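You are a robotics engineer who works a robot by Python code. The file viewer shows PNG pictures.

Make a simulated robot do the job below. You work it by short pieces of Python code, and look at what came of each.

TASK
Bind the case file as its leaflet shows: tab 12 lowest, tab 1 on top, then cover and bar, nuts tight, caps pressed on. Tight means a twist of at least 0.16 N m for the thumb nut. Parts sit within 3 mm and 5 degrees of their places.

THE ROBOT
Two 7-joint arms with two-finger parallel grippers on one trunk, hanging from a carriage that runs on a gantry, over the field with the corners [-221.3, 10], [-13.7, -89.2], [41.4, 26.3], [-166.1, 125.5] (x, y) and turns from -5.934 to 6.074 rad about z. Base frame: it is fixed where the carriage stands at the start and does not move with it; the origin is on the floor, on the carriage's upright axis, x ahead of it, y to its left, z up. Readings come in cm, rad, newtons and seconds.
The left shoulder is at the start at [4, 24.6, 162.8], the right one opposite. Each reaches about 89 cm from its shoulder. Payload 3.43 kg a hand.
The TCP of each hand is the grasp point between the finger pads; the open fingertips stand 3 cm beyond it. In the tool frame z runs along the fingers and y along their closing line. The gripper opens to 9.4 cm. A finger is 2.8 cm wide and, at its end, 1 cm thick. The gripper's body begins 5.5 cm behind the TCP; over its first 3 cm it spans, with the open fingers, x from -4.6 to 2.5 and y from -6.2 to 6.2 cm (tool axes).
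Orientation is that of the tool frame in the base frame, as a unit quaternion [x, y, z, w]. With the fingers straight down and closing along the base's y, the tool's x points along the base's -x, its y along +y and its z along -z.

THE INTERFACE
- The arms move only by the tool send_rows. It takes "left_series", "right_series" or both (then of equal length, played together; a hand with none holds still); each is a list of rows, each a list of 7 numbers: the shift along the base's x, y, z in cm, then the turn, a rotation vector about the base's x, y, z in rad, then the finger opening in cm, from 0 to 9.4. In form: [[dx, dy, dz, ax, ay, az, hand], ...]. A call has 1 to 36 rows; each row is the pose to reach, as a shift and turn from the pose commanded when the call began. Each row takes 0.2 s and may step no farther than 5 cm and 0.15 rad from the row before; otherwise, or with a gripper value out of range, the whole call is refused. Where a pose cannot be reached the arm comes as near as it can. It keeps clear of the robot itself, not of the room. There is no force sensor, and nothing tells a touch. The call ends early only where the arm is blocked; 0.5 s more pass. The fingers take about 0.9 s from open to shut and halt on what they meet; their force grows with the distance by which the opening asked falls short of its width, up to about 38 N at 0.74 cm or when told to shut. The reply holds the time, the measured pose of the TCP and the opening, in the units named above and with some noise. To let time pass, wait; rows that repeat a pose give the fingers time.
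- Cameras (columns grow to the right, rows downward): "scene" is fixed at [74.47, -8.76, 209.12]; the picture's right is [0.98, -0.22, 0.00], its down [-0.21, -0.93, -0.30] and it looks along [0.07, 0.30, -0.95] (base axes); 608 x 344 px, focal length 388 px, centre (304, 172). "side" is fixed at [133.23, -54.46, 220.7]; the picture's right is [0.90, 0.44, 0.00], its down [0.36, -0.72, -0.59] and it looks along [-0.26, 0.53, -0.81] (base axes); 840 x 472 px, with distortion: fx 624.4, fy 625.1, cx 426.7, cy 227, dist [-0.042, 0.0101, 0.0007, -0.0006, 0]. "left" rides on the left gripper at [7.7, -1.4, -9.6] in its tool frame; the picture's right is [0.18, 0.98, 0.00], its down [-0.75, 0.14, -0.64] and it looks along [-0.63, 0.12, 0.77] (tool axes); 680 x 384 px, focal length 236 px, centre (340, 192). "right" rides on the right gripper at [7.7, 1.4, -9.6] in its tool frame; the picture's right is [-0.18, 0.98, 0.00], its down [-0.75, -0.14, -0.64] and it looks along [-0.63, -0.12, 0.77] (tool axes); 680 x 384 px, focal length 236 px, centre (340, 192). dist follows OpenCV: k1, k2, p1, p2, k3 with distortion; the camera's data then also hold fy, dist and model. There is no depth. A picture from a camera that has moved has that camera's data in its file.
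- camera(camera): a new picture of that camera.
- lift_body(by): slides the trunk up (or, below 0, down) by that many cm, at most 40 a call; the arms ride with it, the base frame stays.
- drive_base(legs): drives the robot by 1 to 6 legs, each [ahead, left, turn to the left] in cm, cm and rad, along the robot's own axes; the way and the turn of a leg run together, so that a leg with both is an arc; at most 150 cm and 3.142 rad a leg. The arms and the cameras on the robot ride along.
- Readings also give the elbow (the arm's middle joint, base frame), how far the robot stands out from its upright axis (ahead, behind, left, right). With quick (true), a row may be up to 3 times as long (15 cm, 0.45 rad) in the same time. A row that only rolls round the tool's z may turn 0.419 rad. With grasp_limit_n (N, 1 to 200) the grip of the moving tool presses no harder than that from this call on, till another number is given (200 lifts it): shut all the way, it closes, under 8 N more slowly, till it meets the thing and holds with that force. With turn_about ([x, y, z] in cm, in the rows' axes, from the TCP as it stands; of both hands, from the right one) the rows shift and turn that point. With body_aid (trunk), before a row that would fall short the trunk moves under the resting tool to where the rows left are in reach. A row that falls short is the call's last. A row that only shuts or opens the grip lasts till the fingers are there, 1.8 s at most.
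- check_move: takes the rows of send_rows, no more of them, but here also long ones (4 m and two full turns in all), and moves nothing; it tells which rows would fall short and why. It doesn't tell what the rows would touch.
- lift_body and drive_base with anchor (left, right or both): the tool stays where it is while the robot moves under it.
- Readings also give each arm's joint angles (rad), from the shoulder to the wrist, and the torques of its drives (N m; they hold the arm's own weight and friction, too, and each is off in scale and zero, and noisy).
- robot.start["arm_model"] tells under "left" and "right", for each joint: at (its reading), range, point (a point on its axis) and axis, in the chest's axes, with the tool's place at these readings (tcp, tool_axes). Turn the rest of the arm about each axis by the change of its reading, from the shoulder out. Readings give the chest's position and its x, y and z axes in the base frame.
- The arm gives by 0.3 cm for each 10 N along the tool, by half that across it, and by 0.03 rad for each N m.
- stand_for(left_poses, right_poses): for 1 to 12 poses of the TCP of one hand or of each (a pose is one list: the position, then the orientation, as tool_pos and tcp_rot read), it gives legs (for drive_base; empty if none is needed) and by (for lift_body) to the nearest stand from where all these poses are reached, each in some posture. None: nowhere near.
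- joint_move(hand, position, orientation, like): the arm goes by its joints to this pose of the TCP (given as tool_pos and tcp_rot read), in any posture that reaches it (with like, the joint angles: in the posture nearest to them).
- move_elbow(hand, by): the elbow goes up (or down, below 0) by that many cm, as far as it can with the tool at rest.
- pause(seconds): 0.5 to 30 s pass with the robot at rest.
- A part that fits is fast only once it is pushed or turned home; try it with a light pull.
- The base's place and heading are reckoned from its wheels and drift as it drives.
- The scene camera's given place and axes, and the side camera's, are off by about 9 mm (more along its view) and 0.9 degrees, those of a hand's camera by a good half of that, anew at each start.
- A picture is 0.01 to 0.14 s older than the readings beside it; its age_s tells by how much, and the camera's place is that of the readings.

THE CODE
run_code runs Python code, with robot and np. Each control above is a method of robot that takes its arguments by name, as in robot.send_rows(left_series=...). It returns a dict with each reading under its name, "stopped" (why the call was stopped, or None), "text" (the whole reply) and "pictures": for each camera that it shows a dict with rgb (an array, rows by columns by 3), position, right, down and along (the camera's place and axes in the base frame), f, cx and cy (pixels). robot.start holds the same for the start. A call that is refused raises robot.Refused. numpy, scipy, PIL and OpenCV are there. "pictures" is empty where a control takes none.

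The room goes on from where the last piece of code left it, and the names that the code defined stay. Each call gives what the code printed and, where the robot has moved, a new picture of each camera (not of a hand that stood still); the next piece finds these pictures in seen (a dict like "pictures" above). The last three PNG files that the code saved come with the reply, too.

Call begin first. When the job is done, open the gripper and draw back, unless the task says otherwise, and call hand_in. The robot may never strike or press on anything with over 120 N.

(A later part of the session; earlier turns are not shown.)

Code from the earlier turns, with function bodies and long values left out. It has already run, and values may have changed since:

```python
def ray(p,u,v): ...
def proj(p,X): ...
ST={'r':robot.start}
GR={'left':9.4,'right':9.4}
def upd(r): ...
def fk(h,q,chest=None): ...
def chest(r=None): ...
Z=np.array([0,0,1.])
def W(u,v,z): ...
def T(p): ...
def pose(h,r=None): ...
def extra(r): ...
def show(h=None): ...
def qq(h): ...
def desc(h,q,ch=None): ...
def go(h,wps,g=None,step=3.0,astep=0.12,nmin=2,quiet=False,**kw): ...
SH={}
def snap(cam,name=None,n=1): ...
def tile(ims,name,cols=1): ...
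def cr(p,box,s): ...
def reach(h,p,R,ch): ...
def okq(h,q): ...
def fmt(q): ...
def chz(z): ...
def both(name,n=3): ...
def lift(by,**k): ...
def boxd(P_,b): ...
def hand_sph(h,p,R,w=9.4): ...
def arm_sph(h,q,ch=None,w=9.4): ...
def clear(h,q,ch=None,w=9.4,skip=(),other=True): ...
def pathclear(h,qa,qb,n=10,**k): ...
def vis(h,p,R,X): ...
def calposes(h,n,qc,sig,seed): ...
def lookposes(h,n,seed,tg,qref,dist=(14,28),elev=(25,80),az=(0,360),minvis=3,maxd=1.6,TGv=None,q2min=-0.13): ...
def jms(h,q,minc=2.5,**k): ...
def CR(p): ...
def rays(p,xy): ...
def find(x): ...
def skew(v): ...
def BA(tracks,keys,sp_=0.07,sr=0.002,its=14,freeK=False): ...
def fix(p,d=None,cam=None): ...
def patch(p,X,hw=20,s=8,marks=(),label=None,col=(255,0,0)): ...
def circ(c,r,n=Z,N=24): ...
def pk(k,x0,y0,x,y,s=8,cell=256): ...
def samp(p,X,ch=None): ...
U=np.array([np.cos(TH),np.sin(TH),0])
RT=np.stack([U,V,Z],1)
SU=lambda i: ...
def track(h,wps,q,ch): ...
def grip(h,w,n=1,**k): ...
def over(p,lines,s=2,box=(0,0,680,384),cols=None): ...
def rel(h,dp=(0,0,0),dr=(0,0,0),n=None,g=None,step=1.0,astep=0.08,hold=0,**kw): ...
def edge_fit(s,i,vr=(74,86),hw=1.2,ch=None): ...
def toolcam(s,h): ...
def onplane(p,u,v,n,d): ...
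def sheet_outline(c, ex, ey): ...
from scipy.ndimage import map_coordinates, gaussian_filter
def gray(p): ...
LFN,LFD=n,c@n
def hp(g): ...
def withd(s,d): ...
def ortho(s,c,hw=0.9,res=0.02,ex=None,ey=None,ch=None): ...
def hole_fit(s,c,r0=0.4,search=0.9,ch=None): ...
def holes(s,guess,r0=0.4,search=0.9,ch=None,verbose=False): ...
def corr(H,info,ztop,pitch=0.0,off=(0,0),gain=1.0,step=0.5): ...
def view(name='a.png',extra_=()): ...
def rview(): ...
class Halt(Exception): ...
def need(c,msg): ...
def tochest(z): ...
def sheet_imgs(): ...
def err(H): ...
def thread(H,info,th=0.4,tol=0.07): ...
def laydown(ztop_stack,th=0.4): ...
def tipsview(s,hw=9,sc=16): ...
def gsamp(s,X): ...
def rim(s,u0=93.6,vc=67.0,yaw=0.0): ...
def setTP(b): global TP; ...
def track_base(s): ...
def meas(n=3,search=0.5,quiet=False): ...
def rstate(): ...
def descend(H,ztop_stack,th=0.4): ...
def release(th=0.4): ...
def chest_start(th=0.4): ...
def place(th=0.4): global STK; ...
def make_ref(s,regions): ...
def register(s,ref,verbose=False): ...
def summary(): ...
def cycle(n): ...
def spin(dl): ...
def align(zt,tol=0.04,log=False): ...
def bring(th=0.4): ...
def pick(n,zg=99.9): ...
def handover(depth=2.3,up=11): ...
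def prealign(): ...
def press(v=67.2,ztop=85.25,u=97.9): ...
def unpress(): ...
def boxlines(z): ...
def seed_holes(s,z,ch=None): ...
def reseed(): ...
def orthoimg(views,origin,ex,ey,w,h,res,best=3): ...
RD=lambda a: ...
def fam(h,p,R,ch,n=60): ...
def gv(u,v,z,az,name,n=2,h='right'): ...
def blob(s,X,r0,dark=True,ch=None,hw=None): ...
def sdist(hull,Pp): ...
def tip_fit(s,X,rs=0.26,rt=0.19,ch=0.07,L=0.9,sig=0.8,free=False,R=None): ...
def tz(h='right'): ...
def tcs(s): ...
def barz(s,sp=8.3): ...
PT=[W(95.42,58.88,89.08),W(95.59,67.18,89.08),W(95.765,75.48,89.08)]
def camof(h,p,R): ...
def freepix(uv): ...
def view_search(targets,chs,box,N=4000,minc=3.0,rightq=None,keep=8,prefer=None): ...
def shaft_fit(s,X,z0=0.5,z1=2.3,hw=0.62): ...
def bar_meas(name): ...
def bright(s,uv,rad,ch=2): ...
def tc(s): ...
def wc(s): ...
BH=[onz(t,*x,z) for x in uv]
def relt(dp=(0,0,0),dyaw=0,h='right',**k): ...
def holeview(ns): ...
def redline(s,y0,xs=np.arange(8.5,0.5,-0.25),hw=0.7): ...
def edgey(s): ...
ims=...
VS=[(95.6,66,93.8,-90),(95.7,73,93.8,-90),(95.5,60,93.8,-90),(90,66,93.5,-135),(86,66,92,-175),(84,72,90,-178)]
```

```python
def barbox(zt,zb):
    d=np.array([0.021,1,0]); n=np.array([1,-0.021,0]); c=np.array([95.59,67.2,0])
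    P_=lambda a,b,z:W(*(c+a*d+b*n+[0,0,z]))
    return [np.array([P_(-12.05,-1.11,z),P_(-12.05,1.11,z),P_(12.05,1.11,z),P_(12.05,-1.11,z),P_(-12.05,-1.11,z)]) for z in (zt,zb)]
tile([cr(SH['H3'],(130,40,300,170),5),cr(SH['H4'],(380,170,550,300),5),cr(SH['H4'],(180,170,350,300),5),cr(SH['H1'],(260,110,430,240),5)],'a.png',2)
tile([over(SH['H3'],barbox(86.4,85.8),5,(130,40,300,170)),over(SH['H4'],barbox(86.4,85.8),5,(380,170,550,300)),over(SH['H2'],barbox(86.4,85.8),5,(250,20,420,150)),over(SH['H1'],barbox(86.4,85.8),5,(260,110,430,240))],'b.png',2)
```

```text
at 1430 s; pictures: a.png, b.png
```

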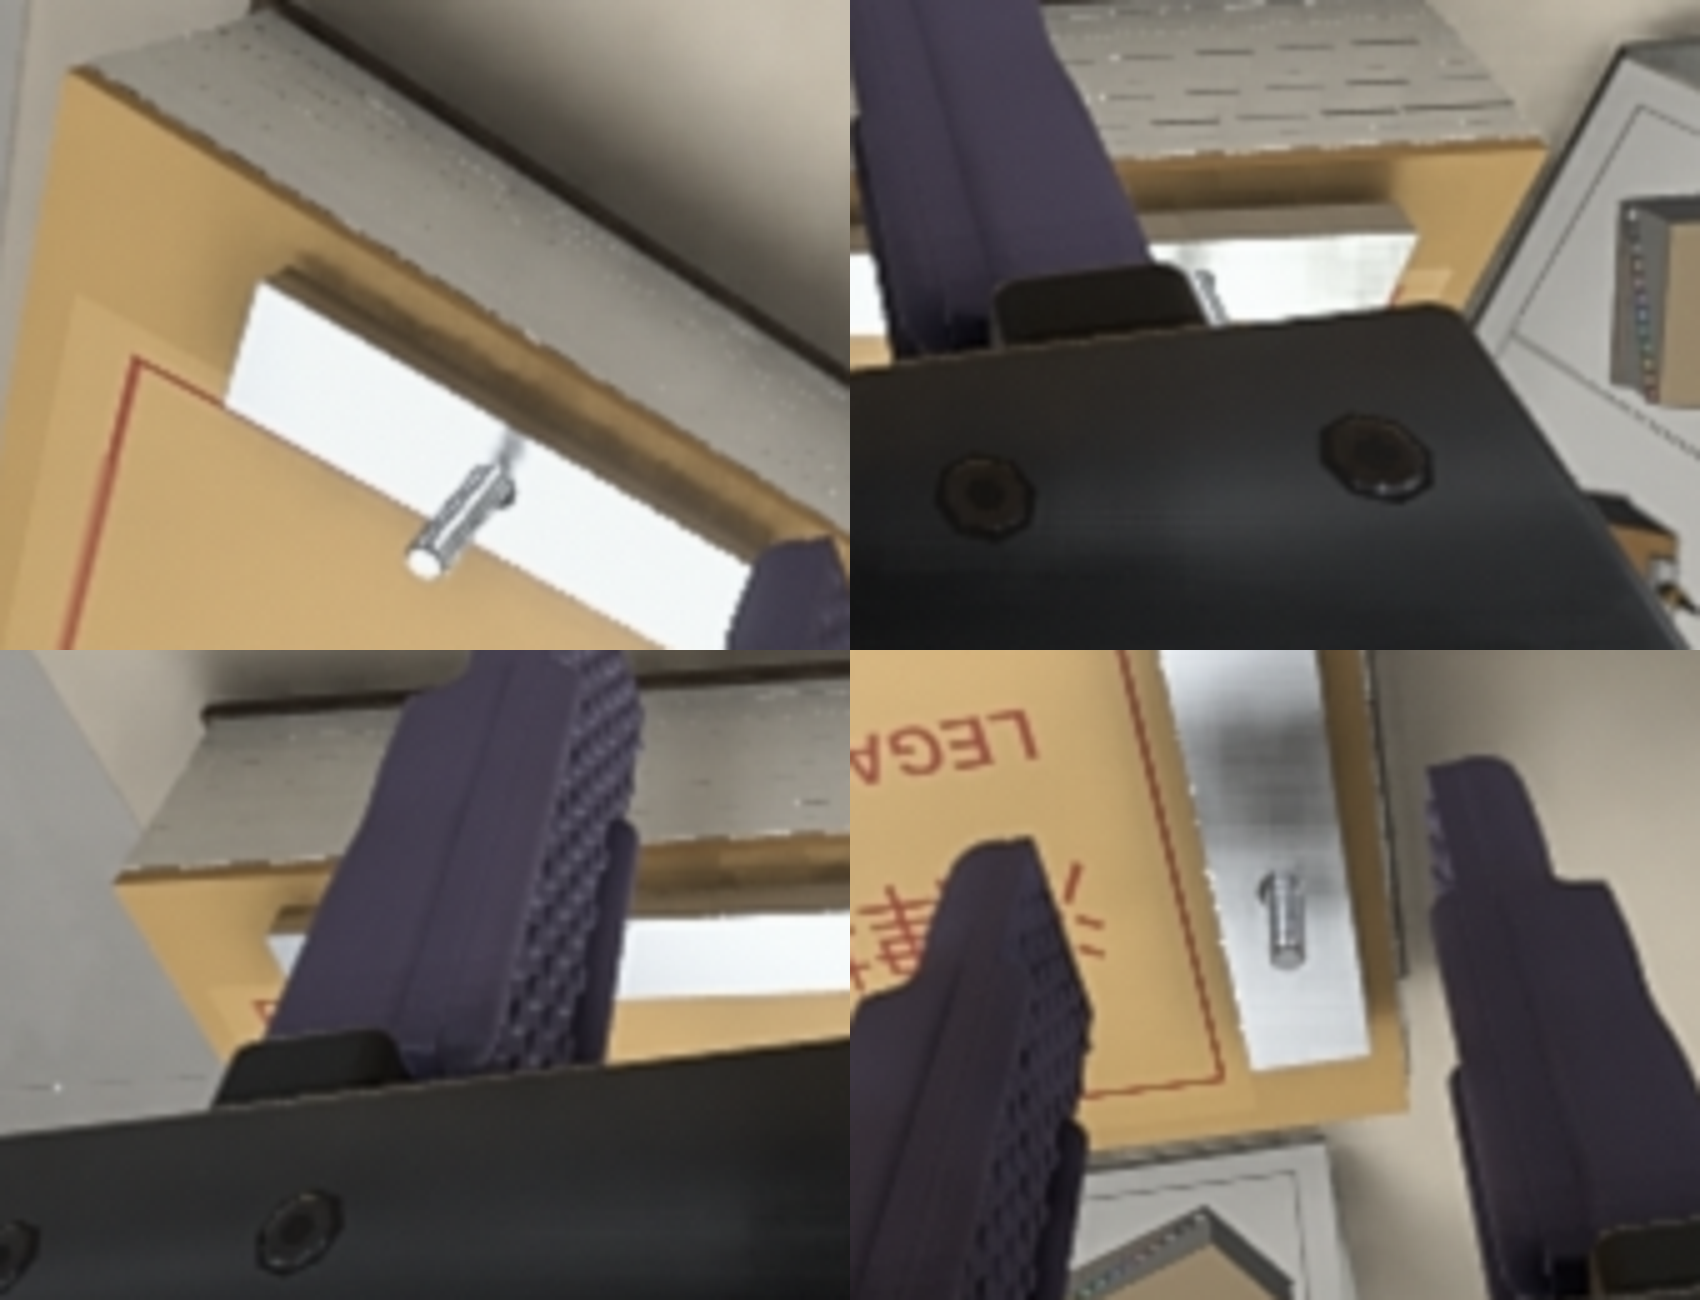

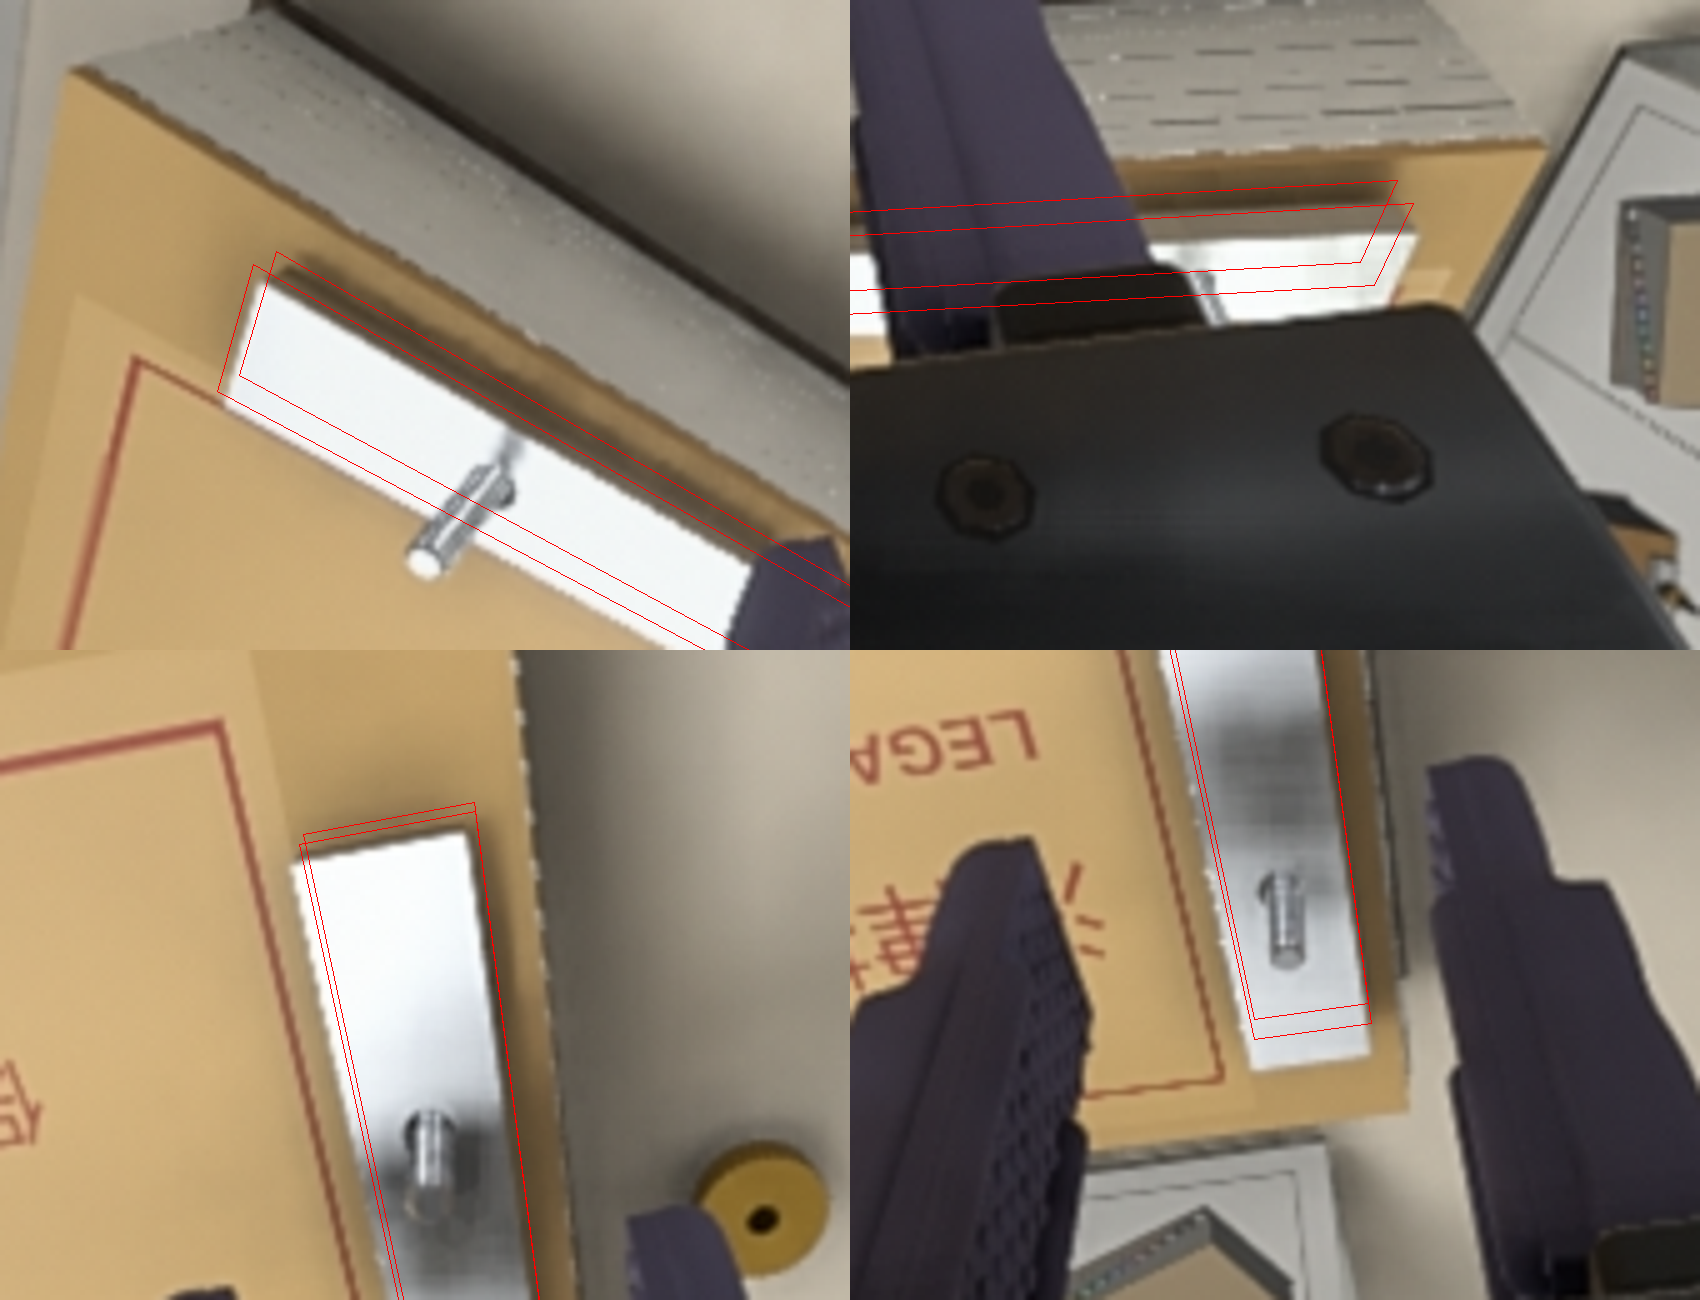

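```python
r=go('right',[(W(86,68,95),RD(-150)),(W(93,64,95),RD(-70)),(W(98,59,94),RD(0))],step=2.5,astep=0.14,g=9.0); need(ST['ok'],'m')
for i,(u,v,z,az) in enumerate([(98,57,93.5,0),(98,64,93.5,0),(97,72,93,0)]):
    s=gv(u,v,z,az,f'J{i}',3); show('right')
tile([cr(SH[f'J{i}'],(100,60,580,260),3.4) for i in range(3)],'a.png',1)
```

```text
right p [97.699 57.114 93.34 ] z [ 0.005 -0.003 -1.   ] y [-0.003 -1.     0.003] w 9.0 q [1.606, 0.995, -2.133, 1.182, -1.079, 0.206, -0.305] elb [ 82.786  35.465 132.25 ]
chest z 133.34 t 1436.8
right p [97.813 63.96  93.84 ] z [ 0.003  0.005 -1.   ] y [-0.003 -1.    -0.005] w 9.0 q [1.555, 0.78, -2.115, 0.927, -1.098, 0.311, -0.312] elb [ 80.984  42.937 131.15 ]
chest z 133.34 t 1438.4
right p [97.139 72.203 92.99 ] z [-0.005 -0.003 -1.   ] y [ 0.006 -1.     0.003] w 9.0 q [1.428, 0.361, -2.377, 0.346, -1.047, 0.723, -0.307] elb [ 73.752  54.012 126.58 ]
chest z 133.34 t 1440.2
at 1440 s; pictures: scene, right, side
```

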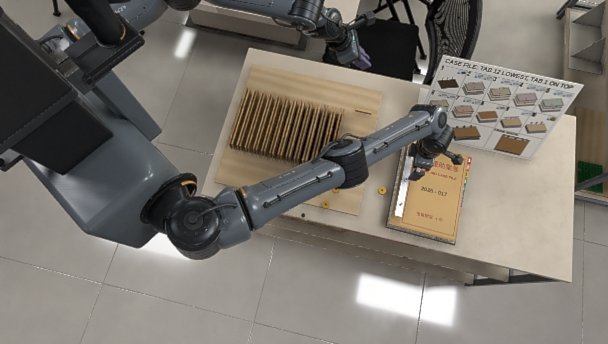

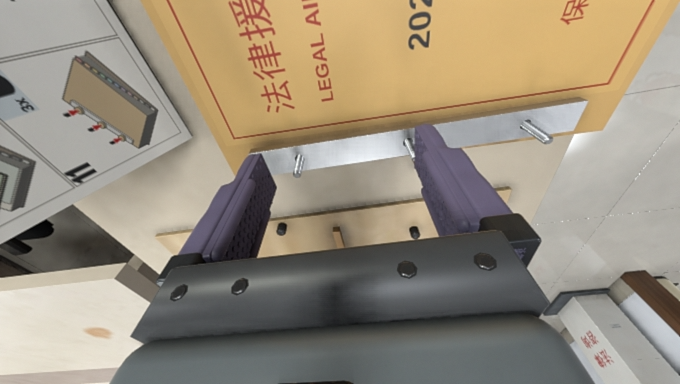

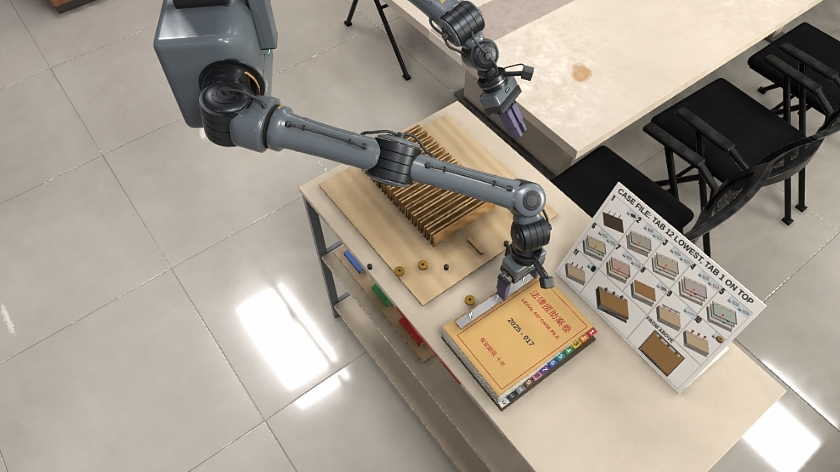

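```python
ims=[]
for i in range(3):
    s=SH[f'J{i}']
    ims.append(over(s,barbox(86.6,86.0)[:1]+[circ(x,.2) for x in PT],3,(120,70,620,210)))
tile(ims,'c.png',1)
```

```text
at 1440 s; pictures: c.png
```

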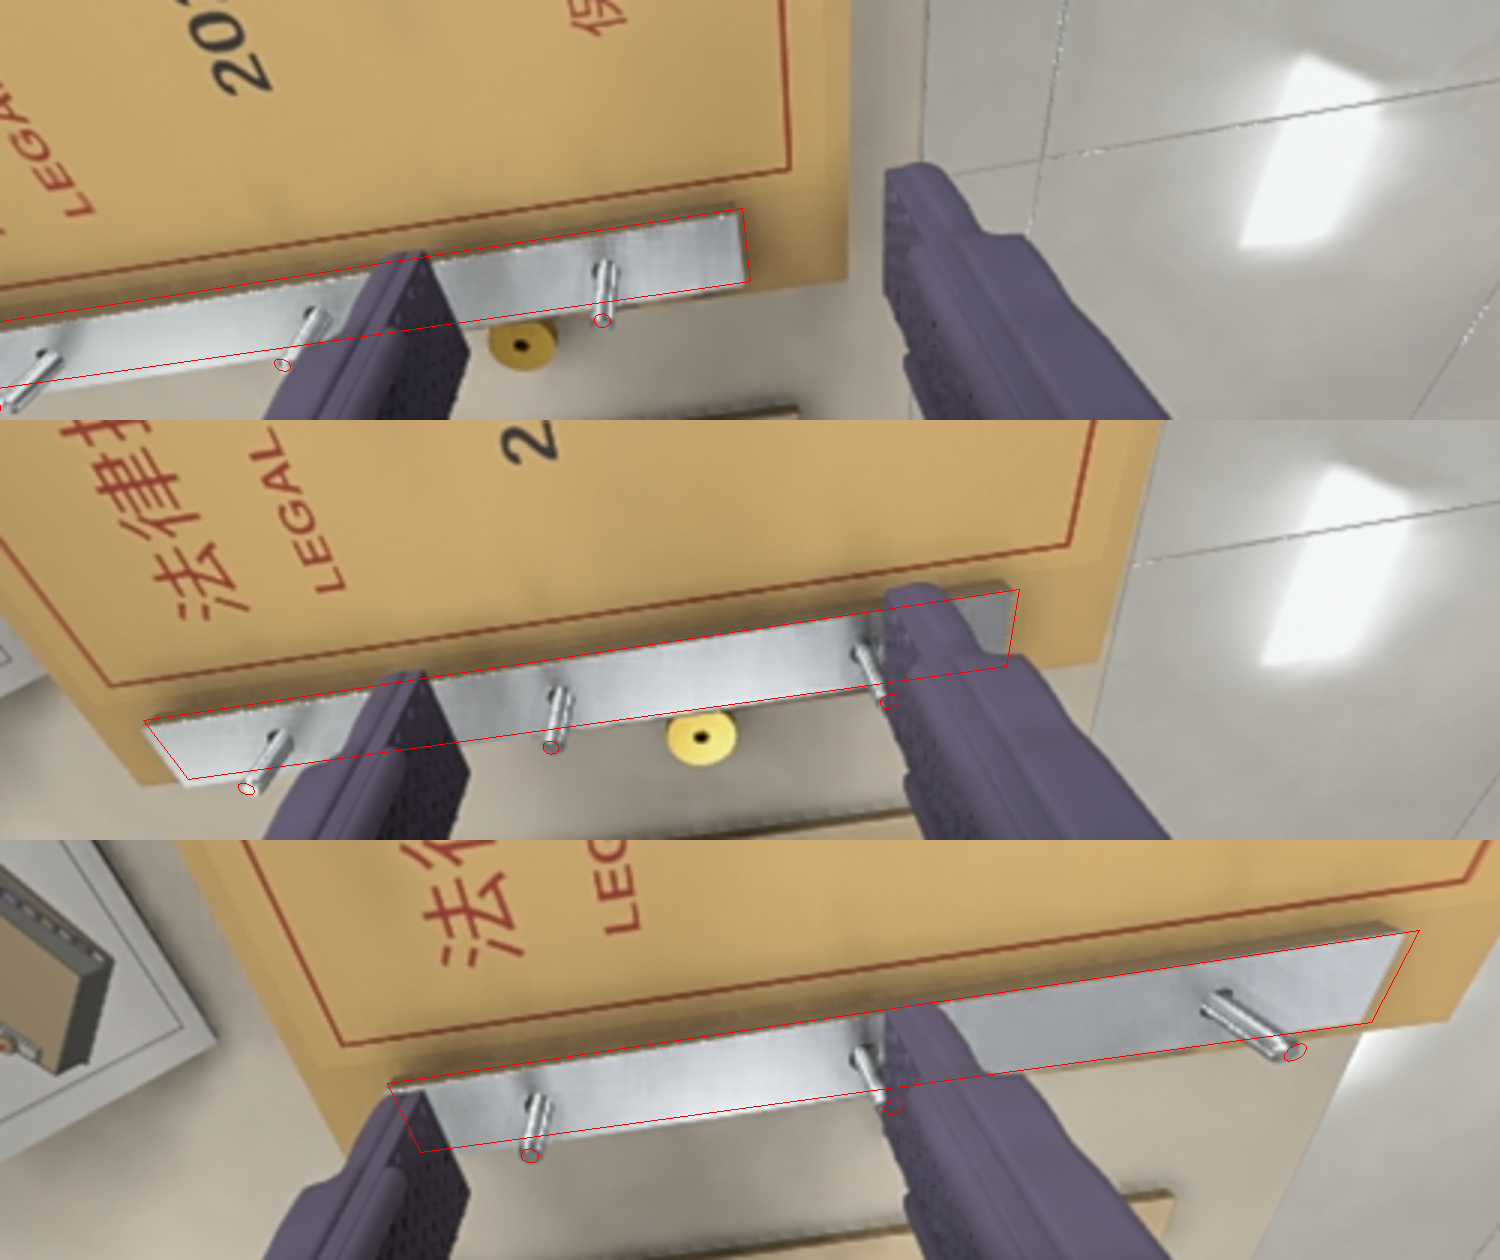

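```python
def tq(h='right'): return np.array(ST['r'][h+'_joint torques'])
def wrench(t0,h='right',t1=None):
    """outer force on the TCP (table axes) and twist about z from the change of the drive torques"""
    d=(tq(h) if t1 is None else t1)-t0; p,R,ps,ax=fk(h,qq(h),chest())
    J=np.c_[np.cross(ax,(p-ps)/100),ax]; w=np.array([1/.3,1/.3,1/.15,1/.15,1/.07,1/.07,1/.03])
    A=np.r_[-J*w[:,None],np.diag([1/30,1/30,1/30,1/.3,1/.3,1/.5])]; x=np.linalg.lstsq(A,np.r_[d*w,np.zeros(6)],rcond=None)[0]
    return RT.T@x[:3],RT.T@x[3:]
def fkz(h='right'): return fk(h,qq(h),chest())[0][2]
def probe(u,v,az,z0=90.3,fmax=13,zmin=88.7,step=0.15):
    r=go('right',(W(u,v,93.5),RD(az)),step=2.5,astep=.14); need(ST['ok'],'m')
    lift(z0-tz()); t0=tq(); c0=ST['r']['chest position'][2]; za=tz(); zc=z0
    while zc>zmin:
        lift(-step); zc-=step; F,M=wrench(t0); print(' cmd',round(zc,2),'z',round(tz(),2),round(fkz(),2),'F',F.round(1),'M',M.round(2))
        if F[2]>fmax: break
    s=snap('right',None,2)
    lift(93.5-tz()); return s
r=go('right',(W(95.6,66,96),RD(-60)),step=2.5,astep=.14,g=2.0); grip('right',0); lift(-3.0)
sA=probe(95.5,63.0,-91); sB=probe(95.68,71.4,-91)
tile([cr(sA,(190,0,490,260),2.5),cr(sB,(190,0,490,260),2.5)],'a.png',2)
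```

```text
cmd 90.15 z 90.23 90.45 F [ 1.2  0.3 -1.3] M [-0.03  0.35  0.05]
 cmd 90.0 z 90.26 90.23 F [ 0.9  0.6 -1.4] M [-0.19  0.33  0.05]
 cmd 89.85 z 90.01 90.0 F [ 0.7  0.1 -1.1] M [0.   0.31 0.06]
 cmd 89.7 z 90.02 89.87 F [-0.3  0.1 -0.7] M [-0.02  0.03  0.03]
 cmd 89.55 z 89.87 89.82 F [-0.5 -0.6 -0.3] M [ 0.15 -0.02  0.02]
 cmd 89.4 z 89.65 89.63 F [0.9 0.5 0.8] M [-0.25  0.33  0.05]
 cmd 89.25 z 89.64 89.64 F [-1.5 -1.3  4.3] M [-0.06  0.14  0.02]
 cmd 89.1 z 89.63 89.69 F [-1.5 -1.4  9.2] M [-0.37  0.7   0.05]
 cmd 88.95 z 89.63 89.71 F [-0.5 -1.8 10.4] M [-0.45  0.66  0.11]
 cmd 88.8 z 89.62 89.56 F [-3.6 -4.1 14.3] M [-0.15  0.58  0.08]
 cmd 90.15 z 90.25 90.37 F [ 1.5  0.7 -1.2] M [-0.19  0.42  0.04]
 cmd 90.0 z 90.23 90.16 F [ 1.1  0.9 -0.3] M [-0.24  0.28  0.05]
 cmd 89.85 z 89.98 89.87 F [ 0.1  0.  -0.1] M [-0.02  0.11  0.02]
 cmd 89.7 z 89.81 89.84 F [ 1.   0.6 -0.3] M [-0.15  0.27  0.03]
 cmd 89.55 z 89.54 89.67 F [ 0.6 -0.  -0.1] M [-0.    0.14  0.04]
 cmd 89.4 z 89.58 89.45 F [ 1.5  0.8 -0.7] M [-0.23  0.42  0.05]
 cmd 89.25 z 89.54 89.56 F [-0.8 -0.3  1.7] M [ 0.12 -0.04 -0.01]
 cmd 89.1 z 89.42 89.5 F [-2.1 -1.6  6.9] M [0.01 0.21 0.02]
 cmd 88.95 z 89.42 89.44 F [-3.3 -2.9  9.4] M [0.01 0.15 0.03]
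 cmd 88.8 z 89.41 89.45 F [-6.  -5.1 15. ] M [0.11 0.13 0.01]
at 1465 s; pictures: scene, right, left, side, a.png
```

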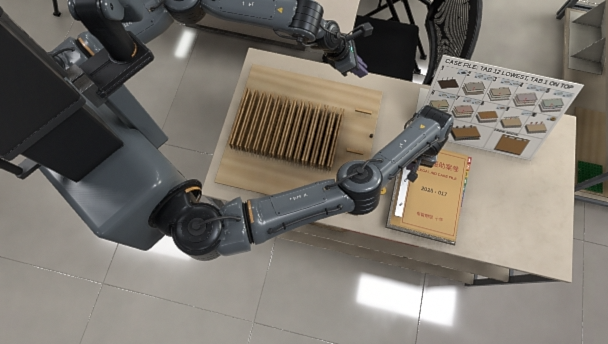

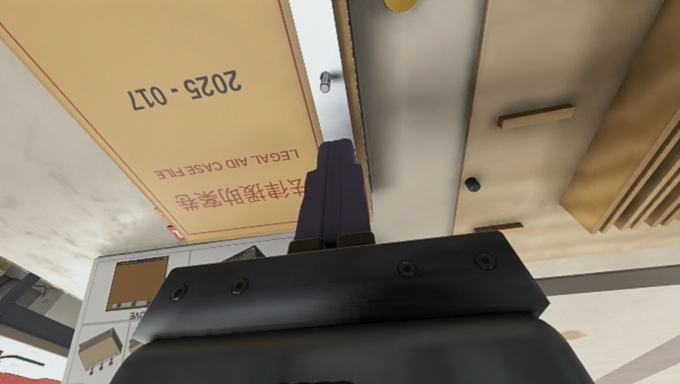

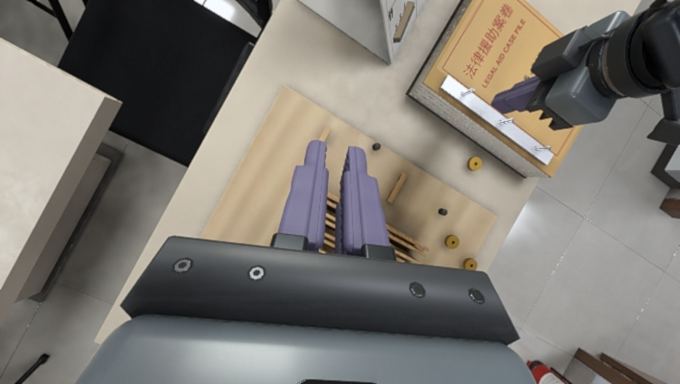

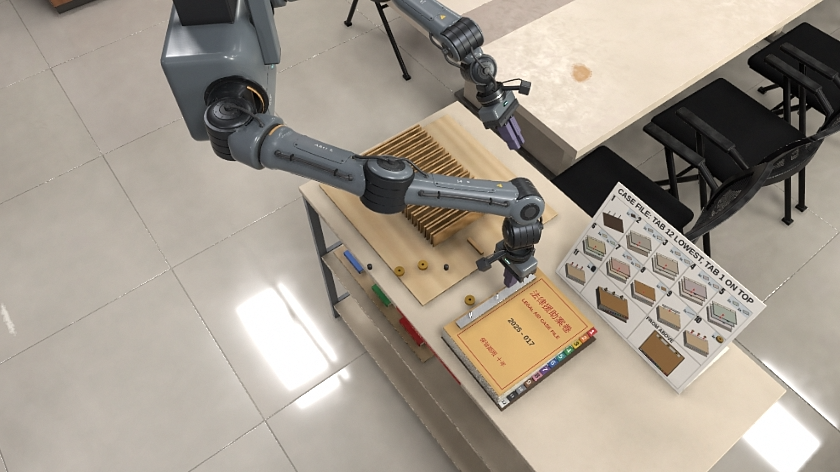

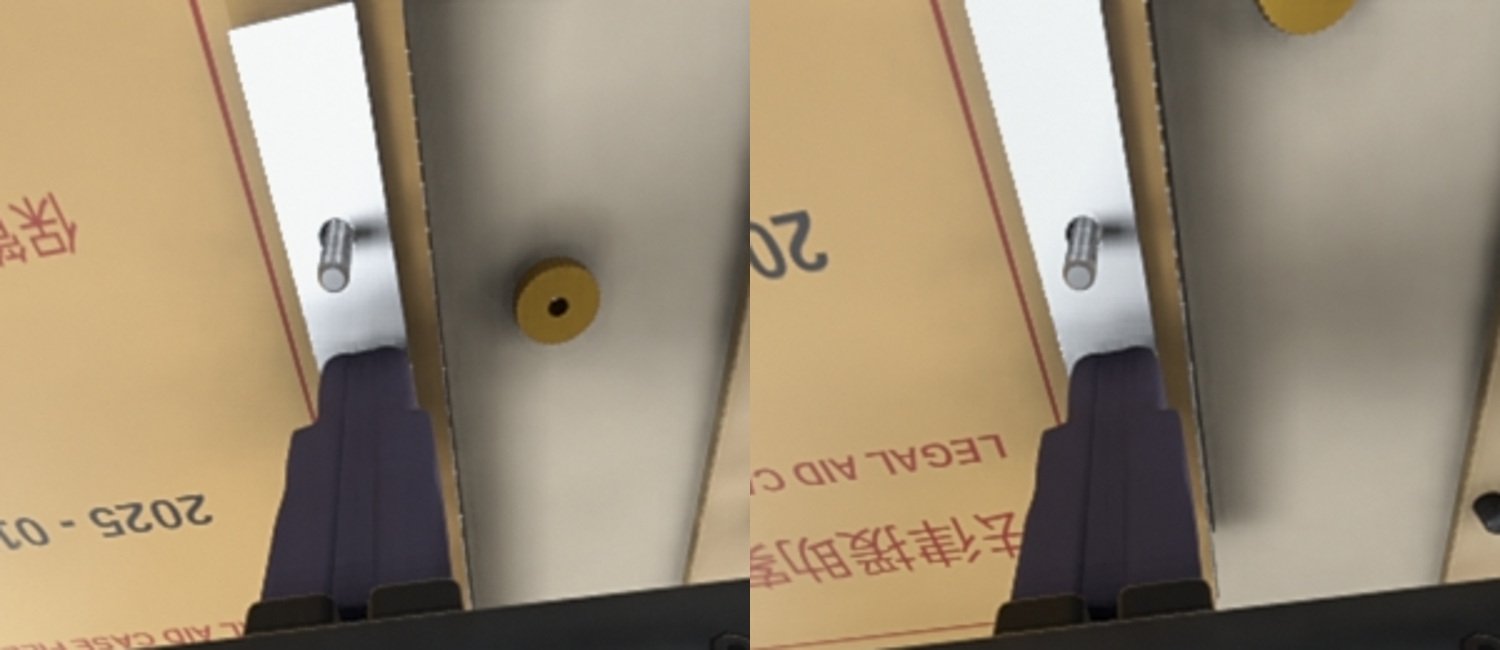

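```python
sA=probe(95.5,63.0,-91,z0=89.9)
r=go('right',[(W(97,64,94),RD(-50)),(W(98,64,93.5),RD(0))],step=2.5,astep=0.14,g=9.0); need(ST['ok'],'m')
s=snap('right','J3',3)
tile([over(SH[n],[circ(x,.2) for x in PT],3,(120,70,620,210)) for n in ('J1','J3')],'c.png',1)
```

```text
cmd 89.75 z 89.81 89.96 F [ 1.7  1.4 -1.4] M [-0.37  0.46  0.04]
 cmd 89.6 z 89.51 89.53 F [ 1.2  1.2 -1.7] M [-0.33  0.35 -0.02]
 cmd 89.45 z 89.37 89.47 F [-0.1  0.3 -0.2] M [-0.    0.04 -0.02]
 cmd 89.3 z 89.36 89.38 F [-0.7 -0.1  3.8] M [-0.23  0.16 -0.04]
 cmd 89.15 z 89.35 89.32 F [-1.3 -0.9  6.5] M [-0.14  0.37 -0.05]
 cmd 89.0 z 89.34 89.34 F [-3.3 -2.7 12. ] M [-0.07  0.12 -0.02]
 cmd 88.85 z 89.33 89.43 F [-3.1 -2.4 13.8] M [-0.42  0.52 -0.03]
at 1477 s; pictures: scene, right, left, side, c.png
```

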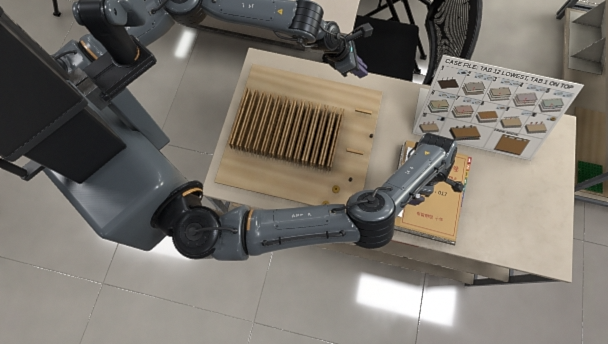

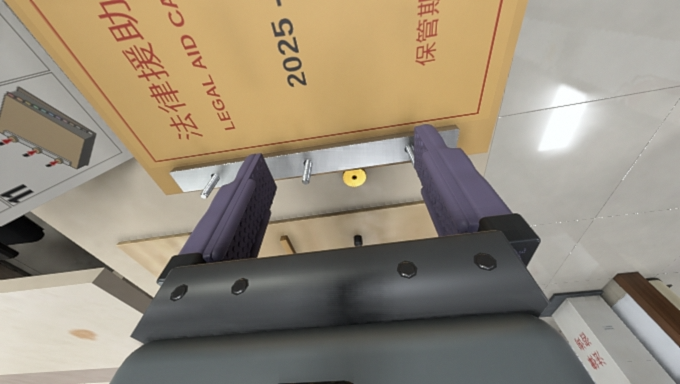

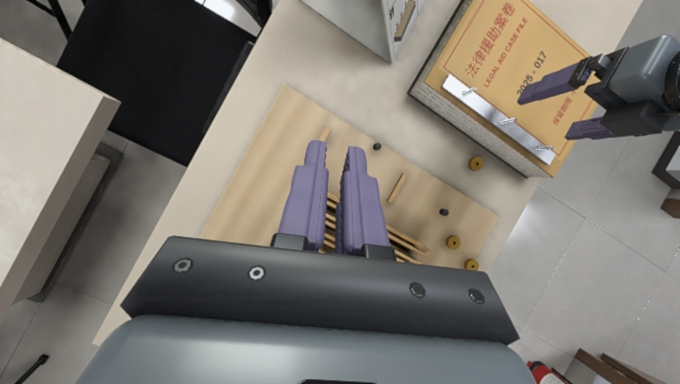

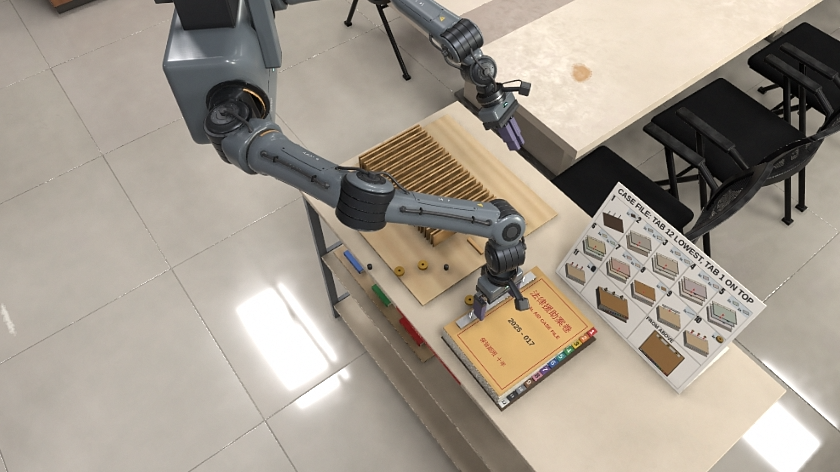

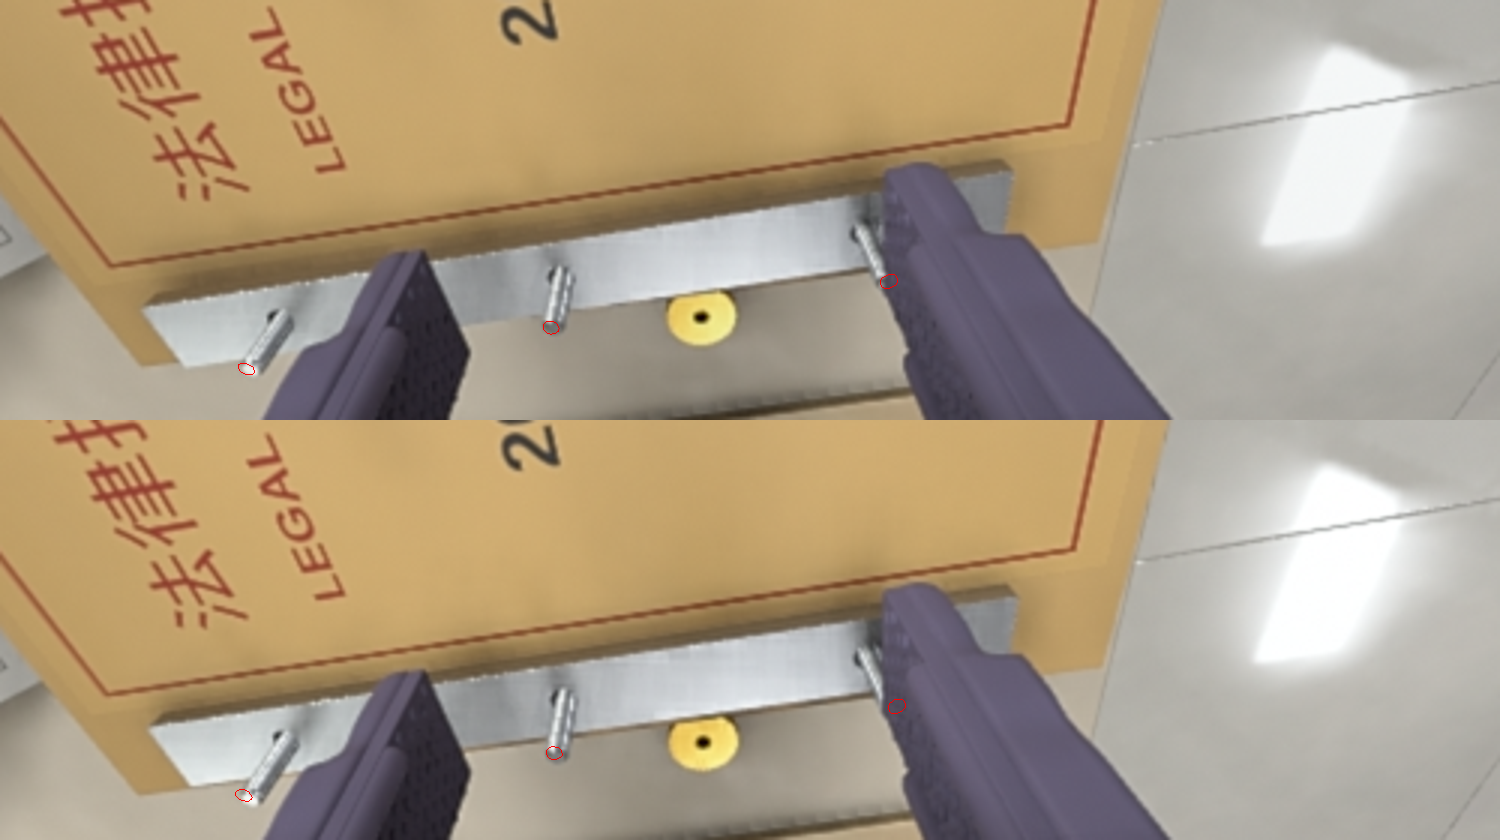

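```python
print(LFN,LFD,T(LFN))
n=np.array(LFN); 
ex=np.cross(Z,n); ex/=np.linalg.norm(ex)
if ex@U<0: ex=-ex
ey=np.cross(n,ex)
if ey[2]>0: ey=-ey
sd=seen['side']; 
def onl(p,u,v):
    o,d=ray(p,u,v); return o+d*(LFD-o@n)/(d@n)
c10=onl(sd,700,342); c11=onl(sd,580,272); cf=onl(sd,613,305); print(T(c10),T(c11),T(cf))
for nm,c in [('10',c10),('11',c11),('f',cf)]:
    sc=[]
    for k,s in SH.items():
        if s.get('cam') not in('left','right'): continue
        d=c-s['position']; z=d@s['along']
        if z<=0: continue
        uv=proj(s,c)
        if 40<uv[0]<640 and 30<uv[1]<225: sc.append((round(float(z*np.sqrt(np.linalg.norm(d)/abs(d@n))),1),k,uv.round(0)))
    sc.sort(key=lambda a:a[0]); print(nm,sc[:6])
```

```text
[-0.38  -0.778  0.5  ] -36.09690048973151 [-0.008 -0.866  0.5  ]
[133.79   94.165  92.842] [101.91   90.469  85.957] [113.508  90.159  85.598]
10 [(42.3, 'Rc5', array([ 91., 179.])), (44.8, 'Rc7', array([106.,  48.])), (47.0, 'Rc10', array([118.,  51.])), (49.0, 'Rc8', array([143., 145.])), (51.9, 'Lc2', array([ 50., 202.])), (52.5, 'Rc9', array([142., 146.]))]
11 [(16.9, 'J2', array([ 72., 111.])), (28.0, 'Lc0', array([116.,  54.])), (29.2, 'Lc1', array([144.,  83.])), (30.7, 'Lh3', array([140.,  39.])), (33.6, 'Lc3', array([183., 149.])), (38.9, 'Lh2', array([174.,  66.]))]
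f [(24.0, 'P4', array([ 71., 186.])), (36.2, 'Lc3', array([145.,  68.])), (39.9, 'p0', array([116.,  43.])), (43.4, 'Rc7', array([235., 107.])), (43.7, 'Rc5', array([236., 171.])), (47.0, 'Rc4', array([268., 132.]))]
at 1477 s; pictures: none, as the robot has not moved
```

```python
ims=[]
for c,ks in [(c10,['Rc5','Rc7','Rc10']),(c11,['J2']),(cf,['Rc7','Rc5','Rc4']),(c11,['J3'])]:
    ims.append(orthoimg([SH[k] for k in ks],c-7.5*ex-5*ey,ex,ey,15,10,0.018,best=len(ks)))
tile(ims,'a.png',2)
tile([cr(SH['H2'],(560,30,640,110),8),cr(SH['H5'],(80,0,160,80),8)],'b.png',2)
```

```text
at 1477 s; pictures: a.png, b.png
```

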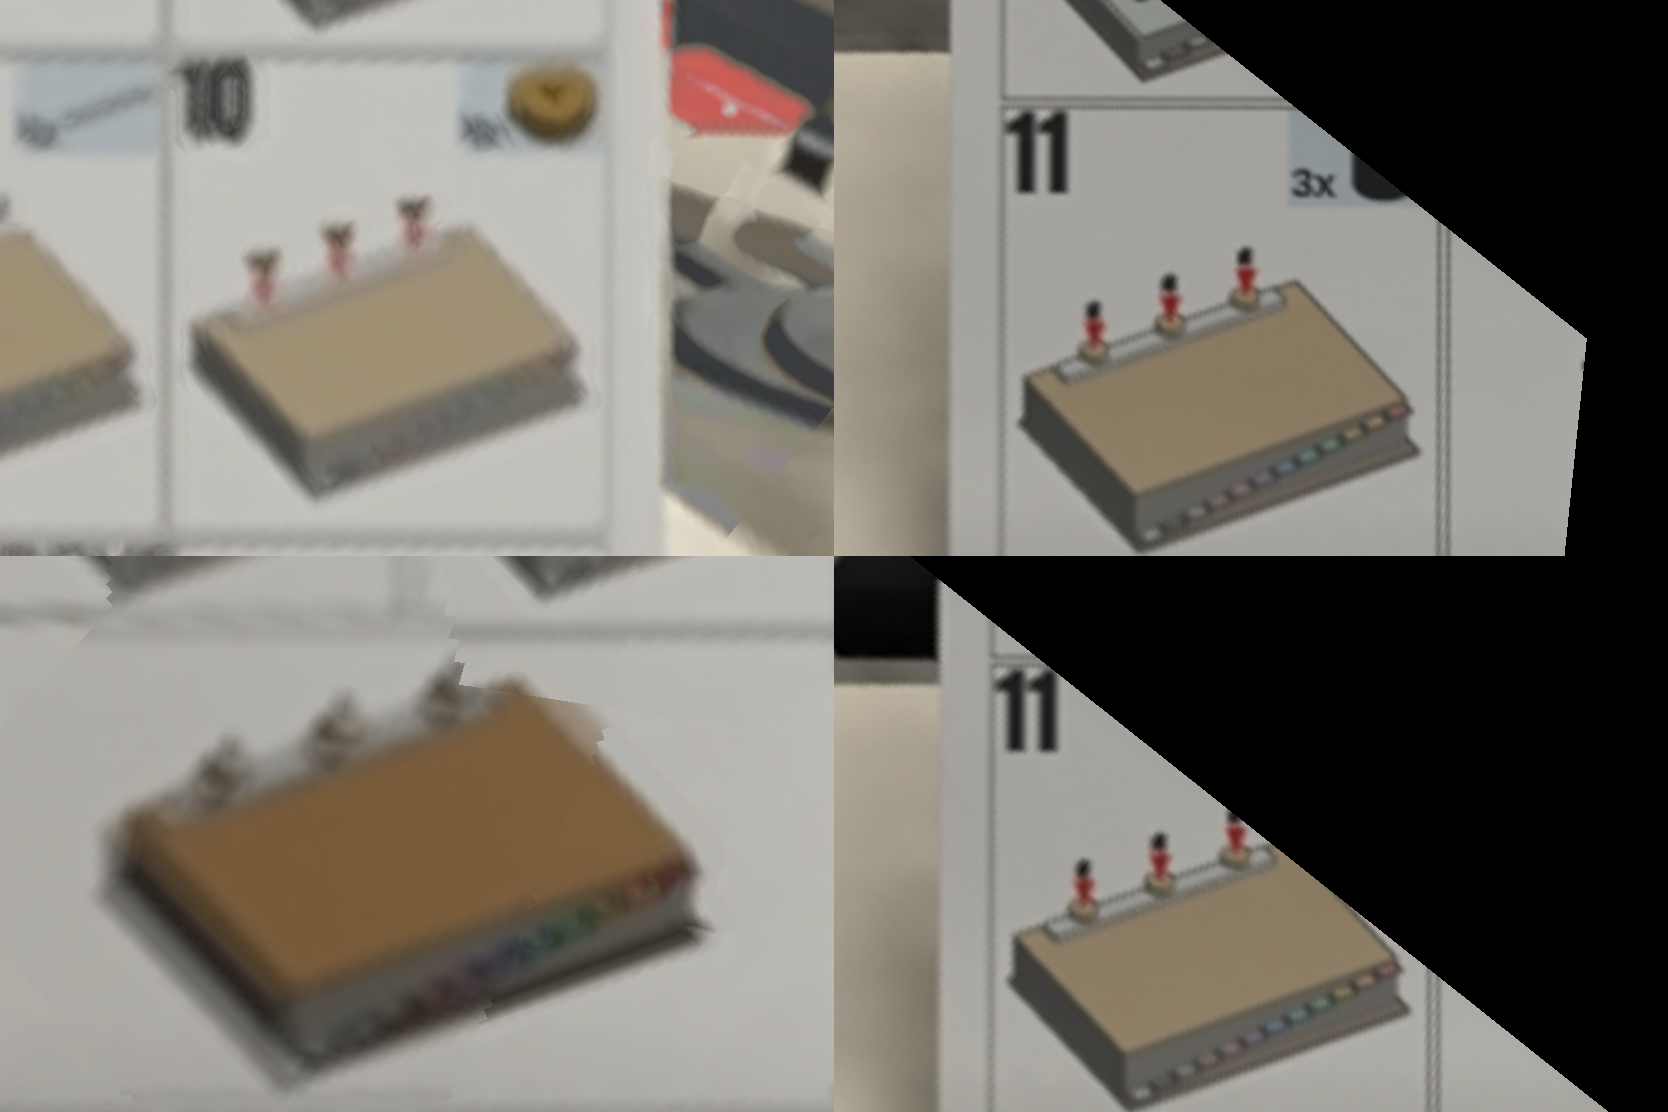

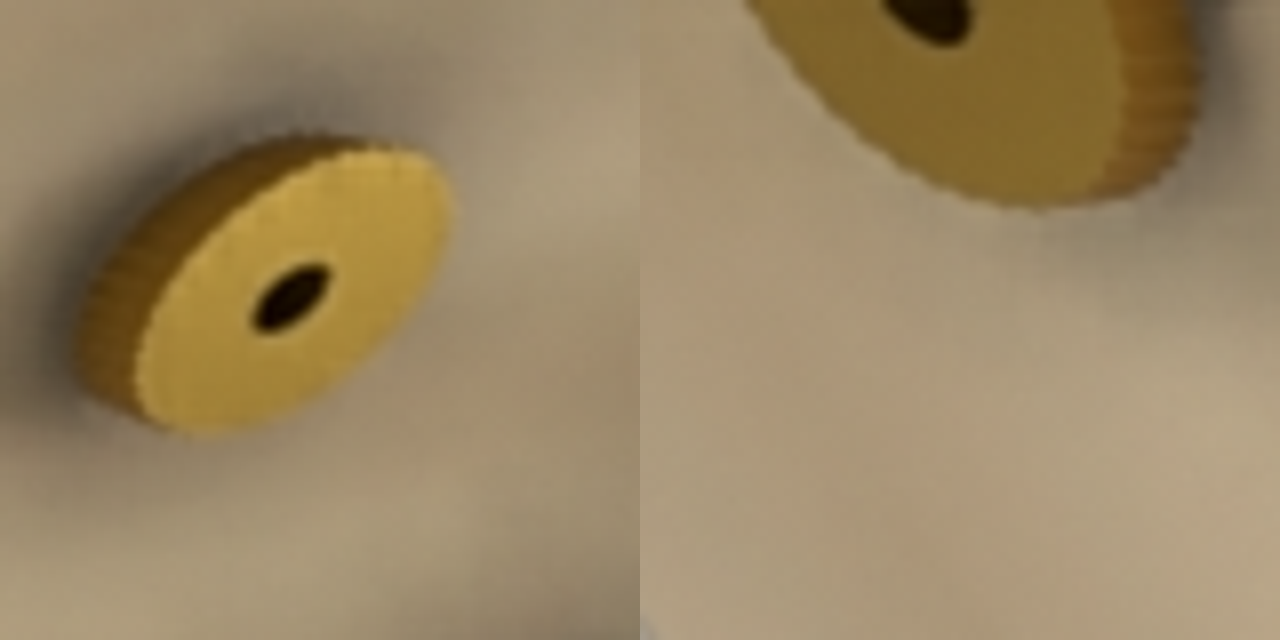

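```python
def rollrows(ang,dz=0,g=None,n=None,step=0.4,h='right',**k):
    n=n or max(1,int(np.ceil(abs(ang)/step))); g=GR[h] if g is None else g
    rows=[[0,0,float(dz*t),0,0,float(ang*t),float(g)] for t in np.arange(1,n+1)/n]
    r=upd(robot.send_rows(**{h+'_series':rows},**k)); GR[h]=g; e=extra(r)
    if e: print(e)
    ST['ok']=not e and not r.get('stopped'); return r
def azim(h='right'):
    x=T(pose(h)[1][:,0]); return np.degrees(np.arctan2(x[1],x[0]))
r=go('right',(W(95.42,58.88,93.0),RD(0)),g=3.8,step=2); 
rollrows(np.radians(140)); show('right')
RS=[]
for i in range(9):
    if i: rollrows(-np.radians(38))
    s=snap('right',f'K{i}',2); RS.append(s); print(round(azim()),T(pose('right')[0]).round(2),qq('right').round(2),round(ST['r']['chest position'][2],2),ST['r']['clock'],tq()[6])
tile([patch(tc(s),np.array([0,0,3.9]),hw=20,s=7,marks=[circ(np.array([0,0,3.92]),.2)]) for s in RS],'a.png',5)
```

```text
right p [95.513 58.886 93.   ] z [-0.    -0.004 -1.   ] y [ 0.641  0.768 -0.003] w 3.77 q [1.761, 1.0, -2.192, 1.304, -1.154, 0.216, -2.672] elb [ 82.83  35.63 130.3 ]
chest z 128.23 t 1480.4
140 [95.5  58.88 92.99] [ 1.76  1.   -2.19  1.3  -1.15  0.22 -2.67] 128.23 1480.9 0.03
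102 [95.44 58.82 93.08] [ 1.69  1.02 -2.06  1.29 -1.21  0.17 -2.04] 128.23 1482.2 -0.04
64 [95.49 58.87 92.97] [ 1.62  1.03 -1.94  1.26 -1.26  0.12 -1.42] 128.23 1483.6 -0.04
26 [95.57 58.76 92.81] [ 1.59  1.04 -1.89  1.27 -1.28  0.1  -0.76] 127.79 1485.0 -0.03
-12 [95.43 58.81 92.84] [ 1.52  1.05 -1.78  1.25 -1.32  0.05 -0.13] 127.79 1486.3 -0.04
-50 [95.39 58.72 92.89] [ 1.48  1.05 -1.74  1.24 -1.32  0.03  0.53] 128.84 1487.8 -0.01
-88 [95.54 58.86 92.88] [ 1.52  1.04 -1.8   1.25 -1.3   0.06  1.21] 128.77 1489.1 -0.03
-126 [95.54 58.78 92.96] [ 1.45  1.04 -1.72  1.22 -1.32  0.02  1.84] 129.72 1490.4 -0.03
-164 [95.52 58.79 92.94] [ 1.43  1.04 -1.7   1.21 -1.32  0.02  2.5 ] 129.9 1491.7 -0.04
at 1492 s; pictures: scene, right, side, a.png
```

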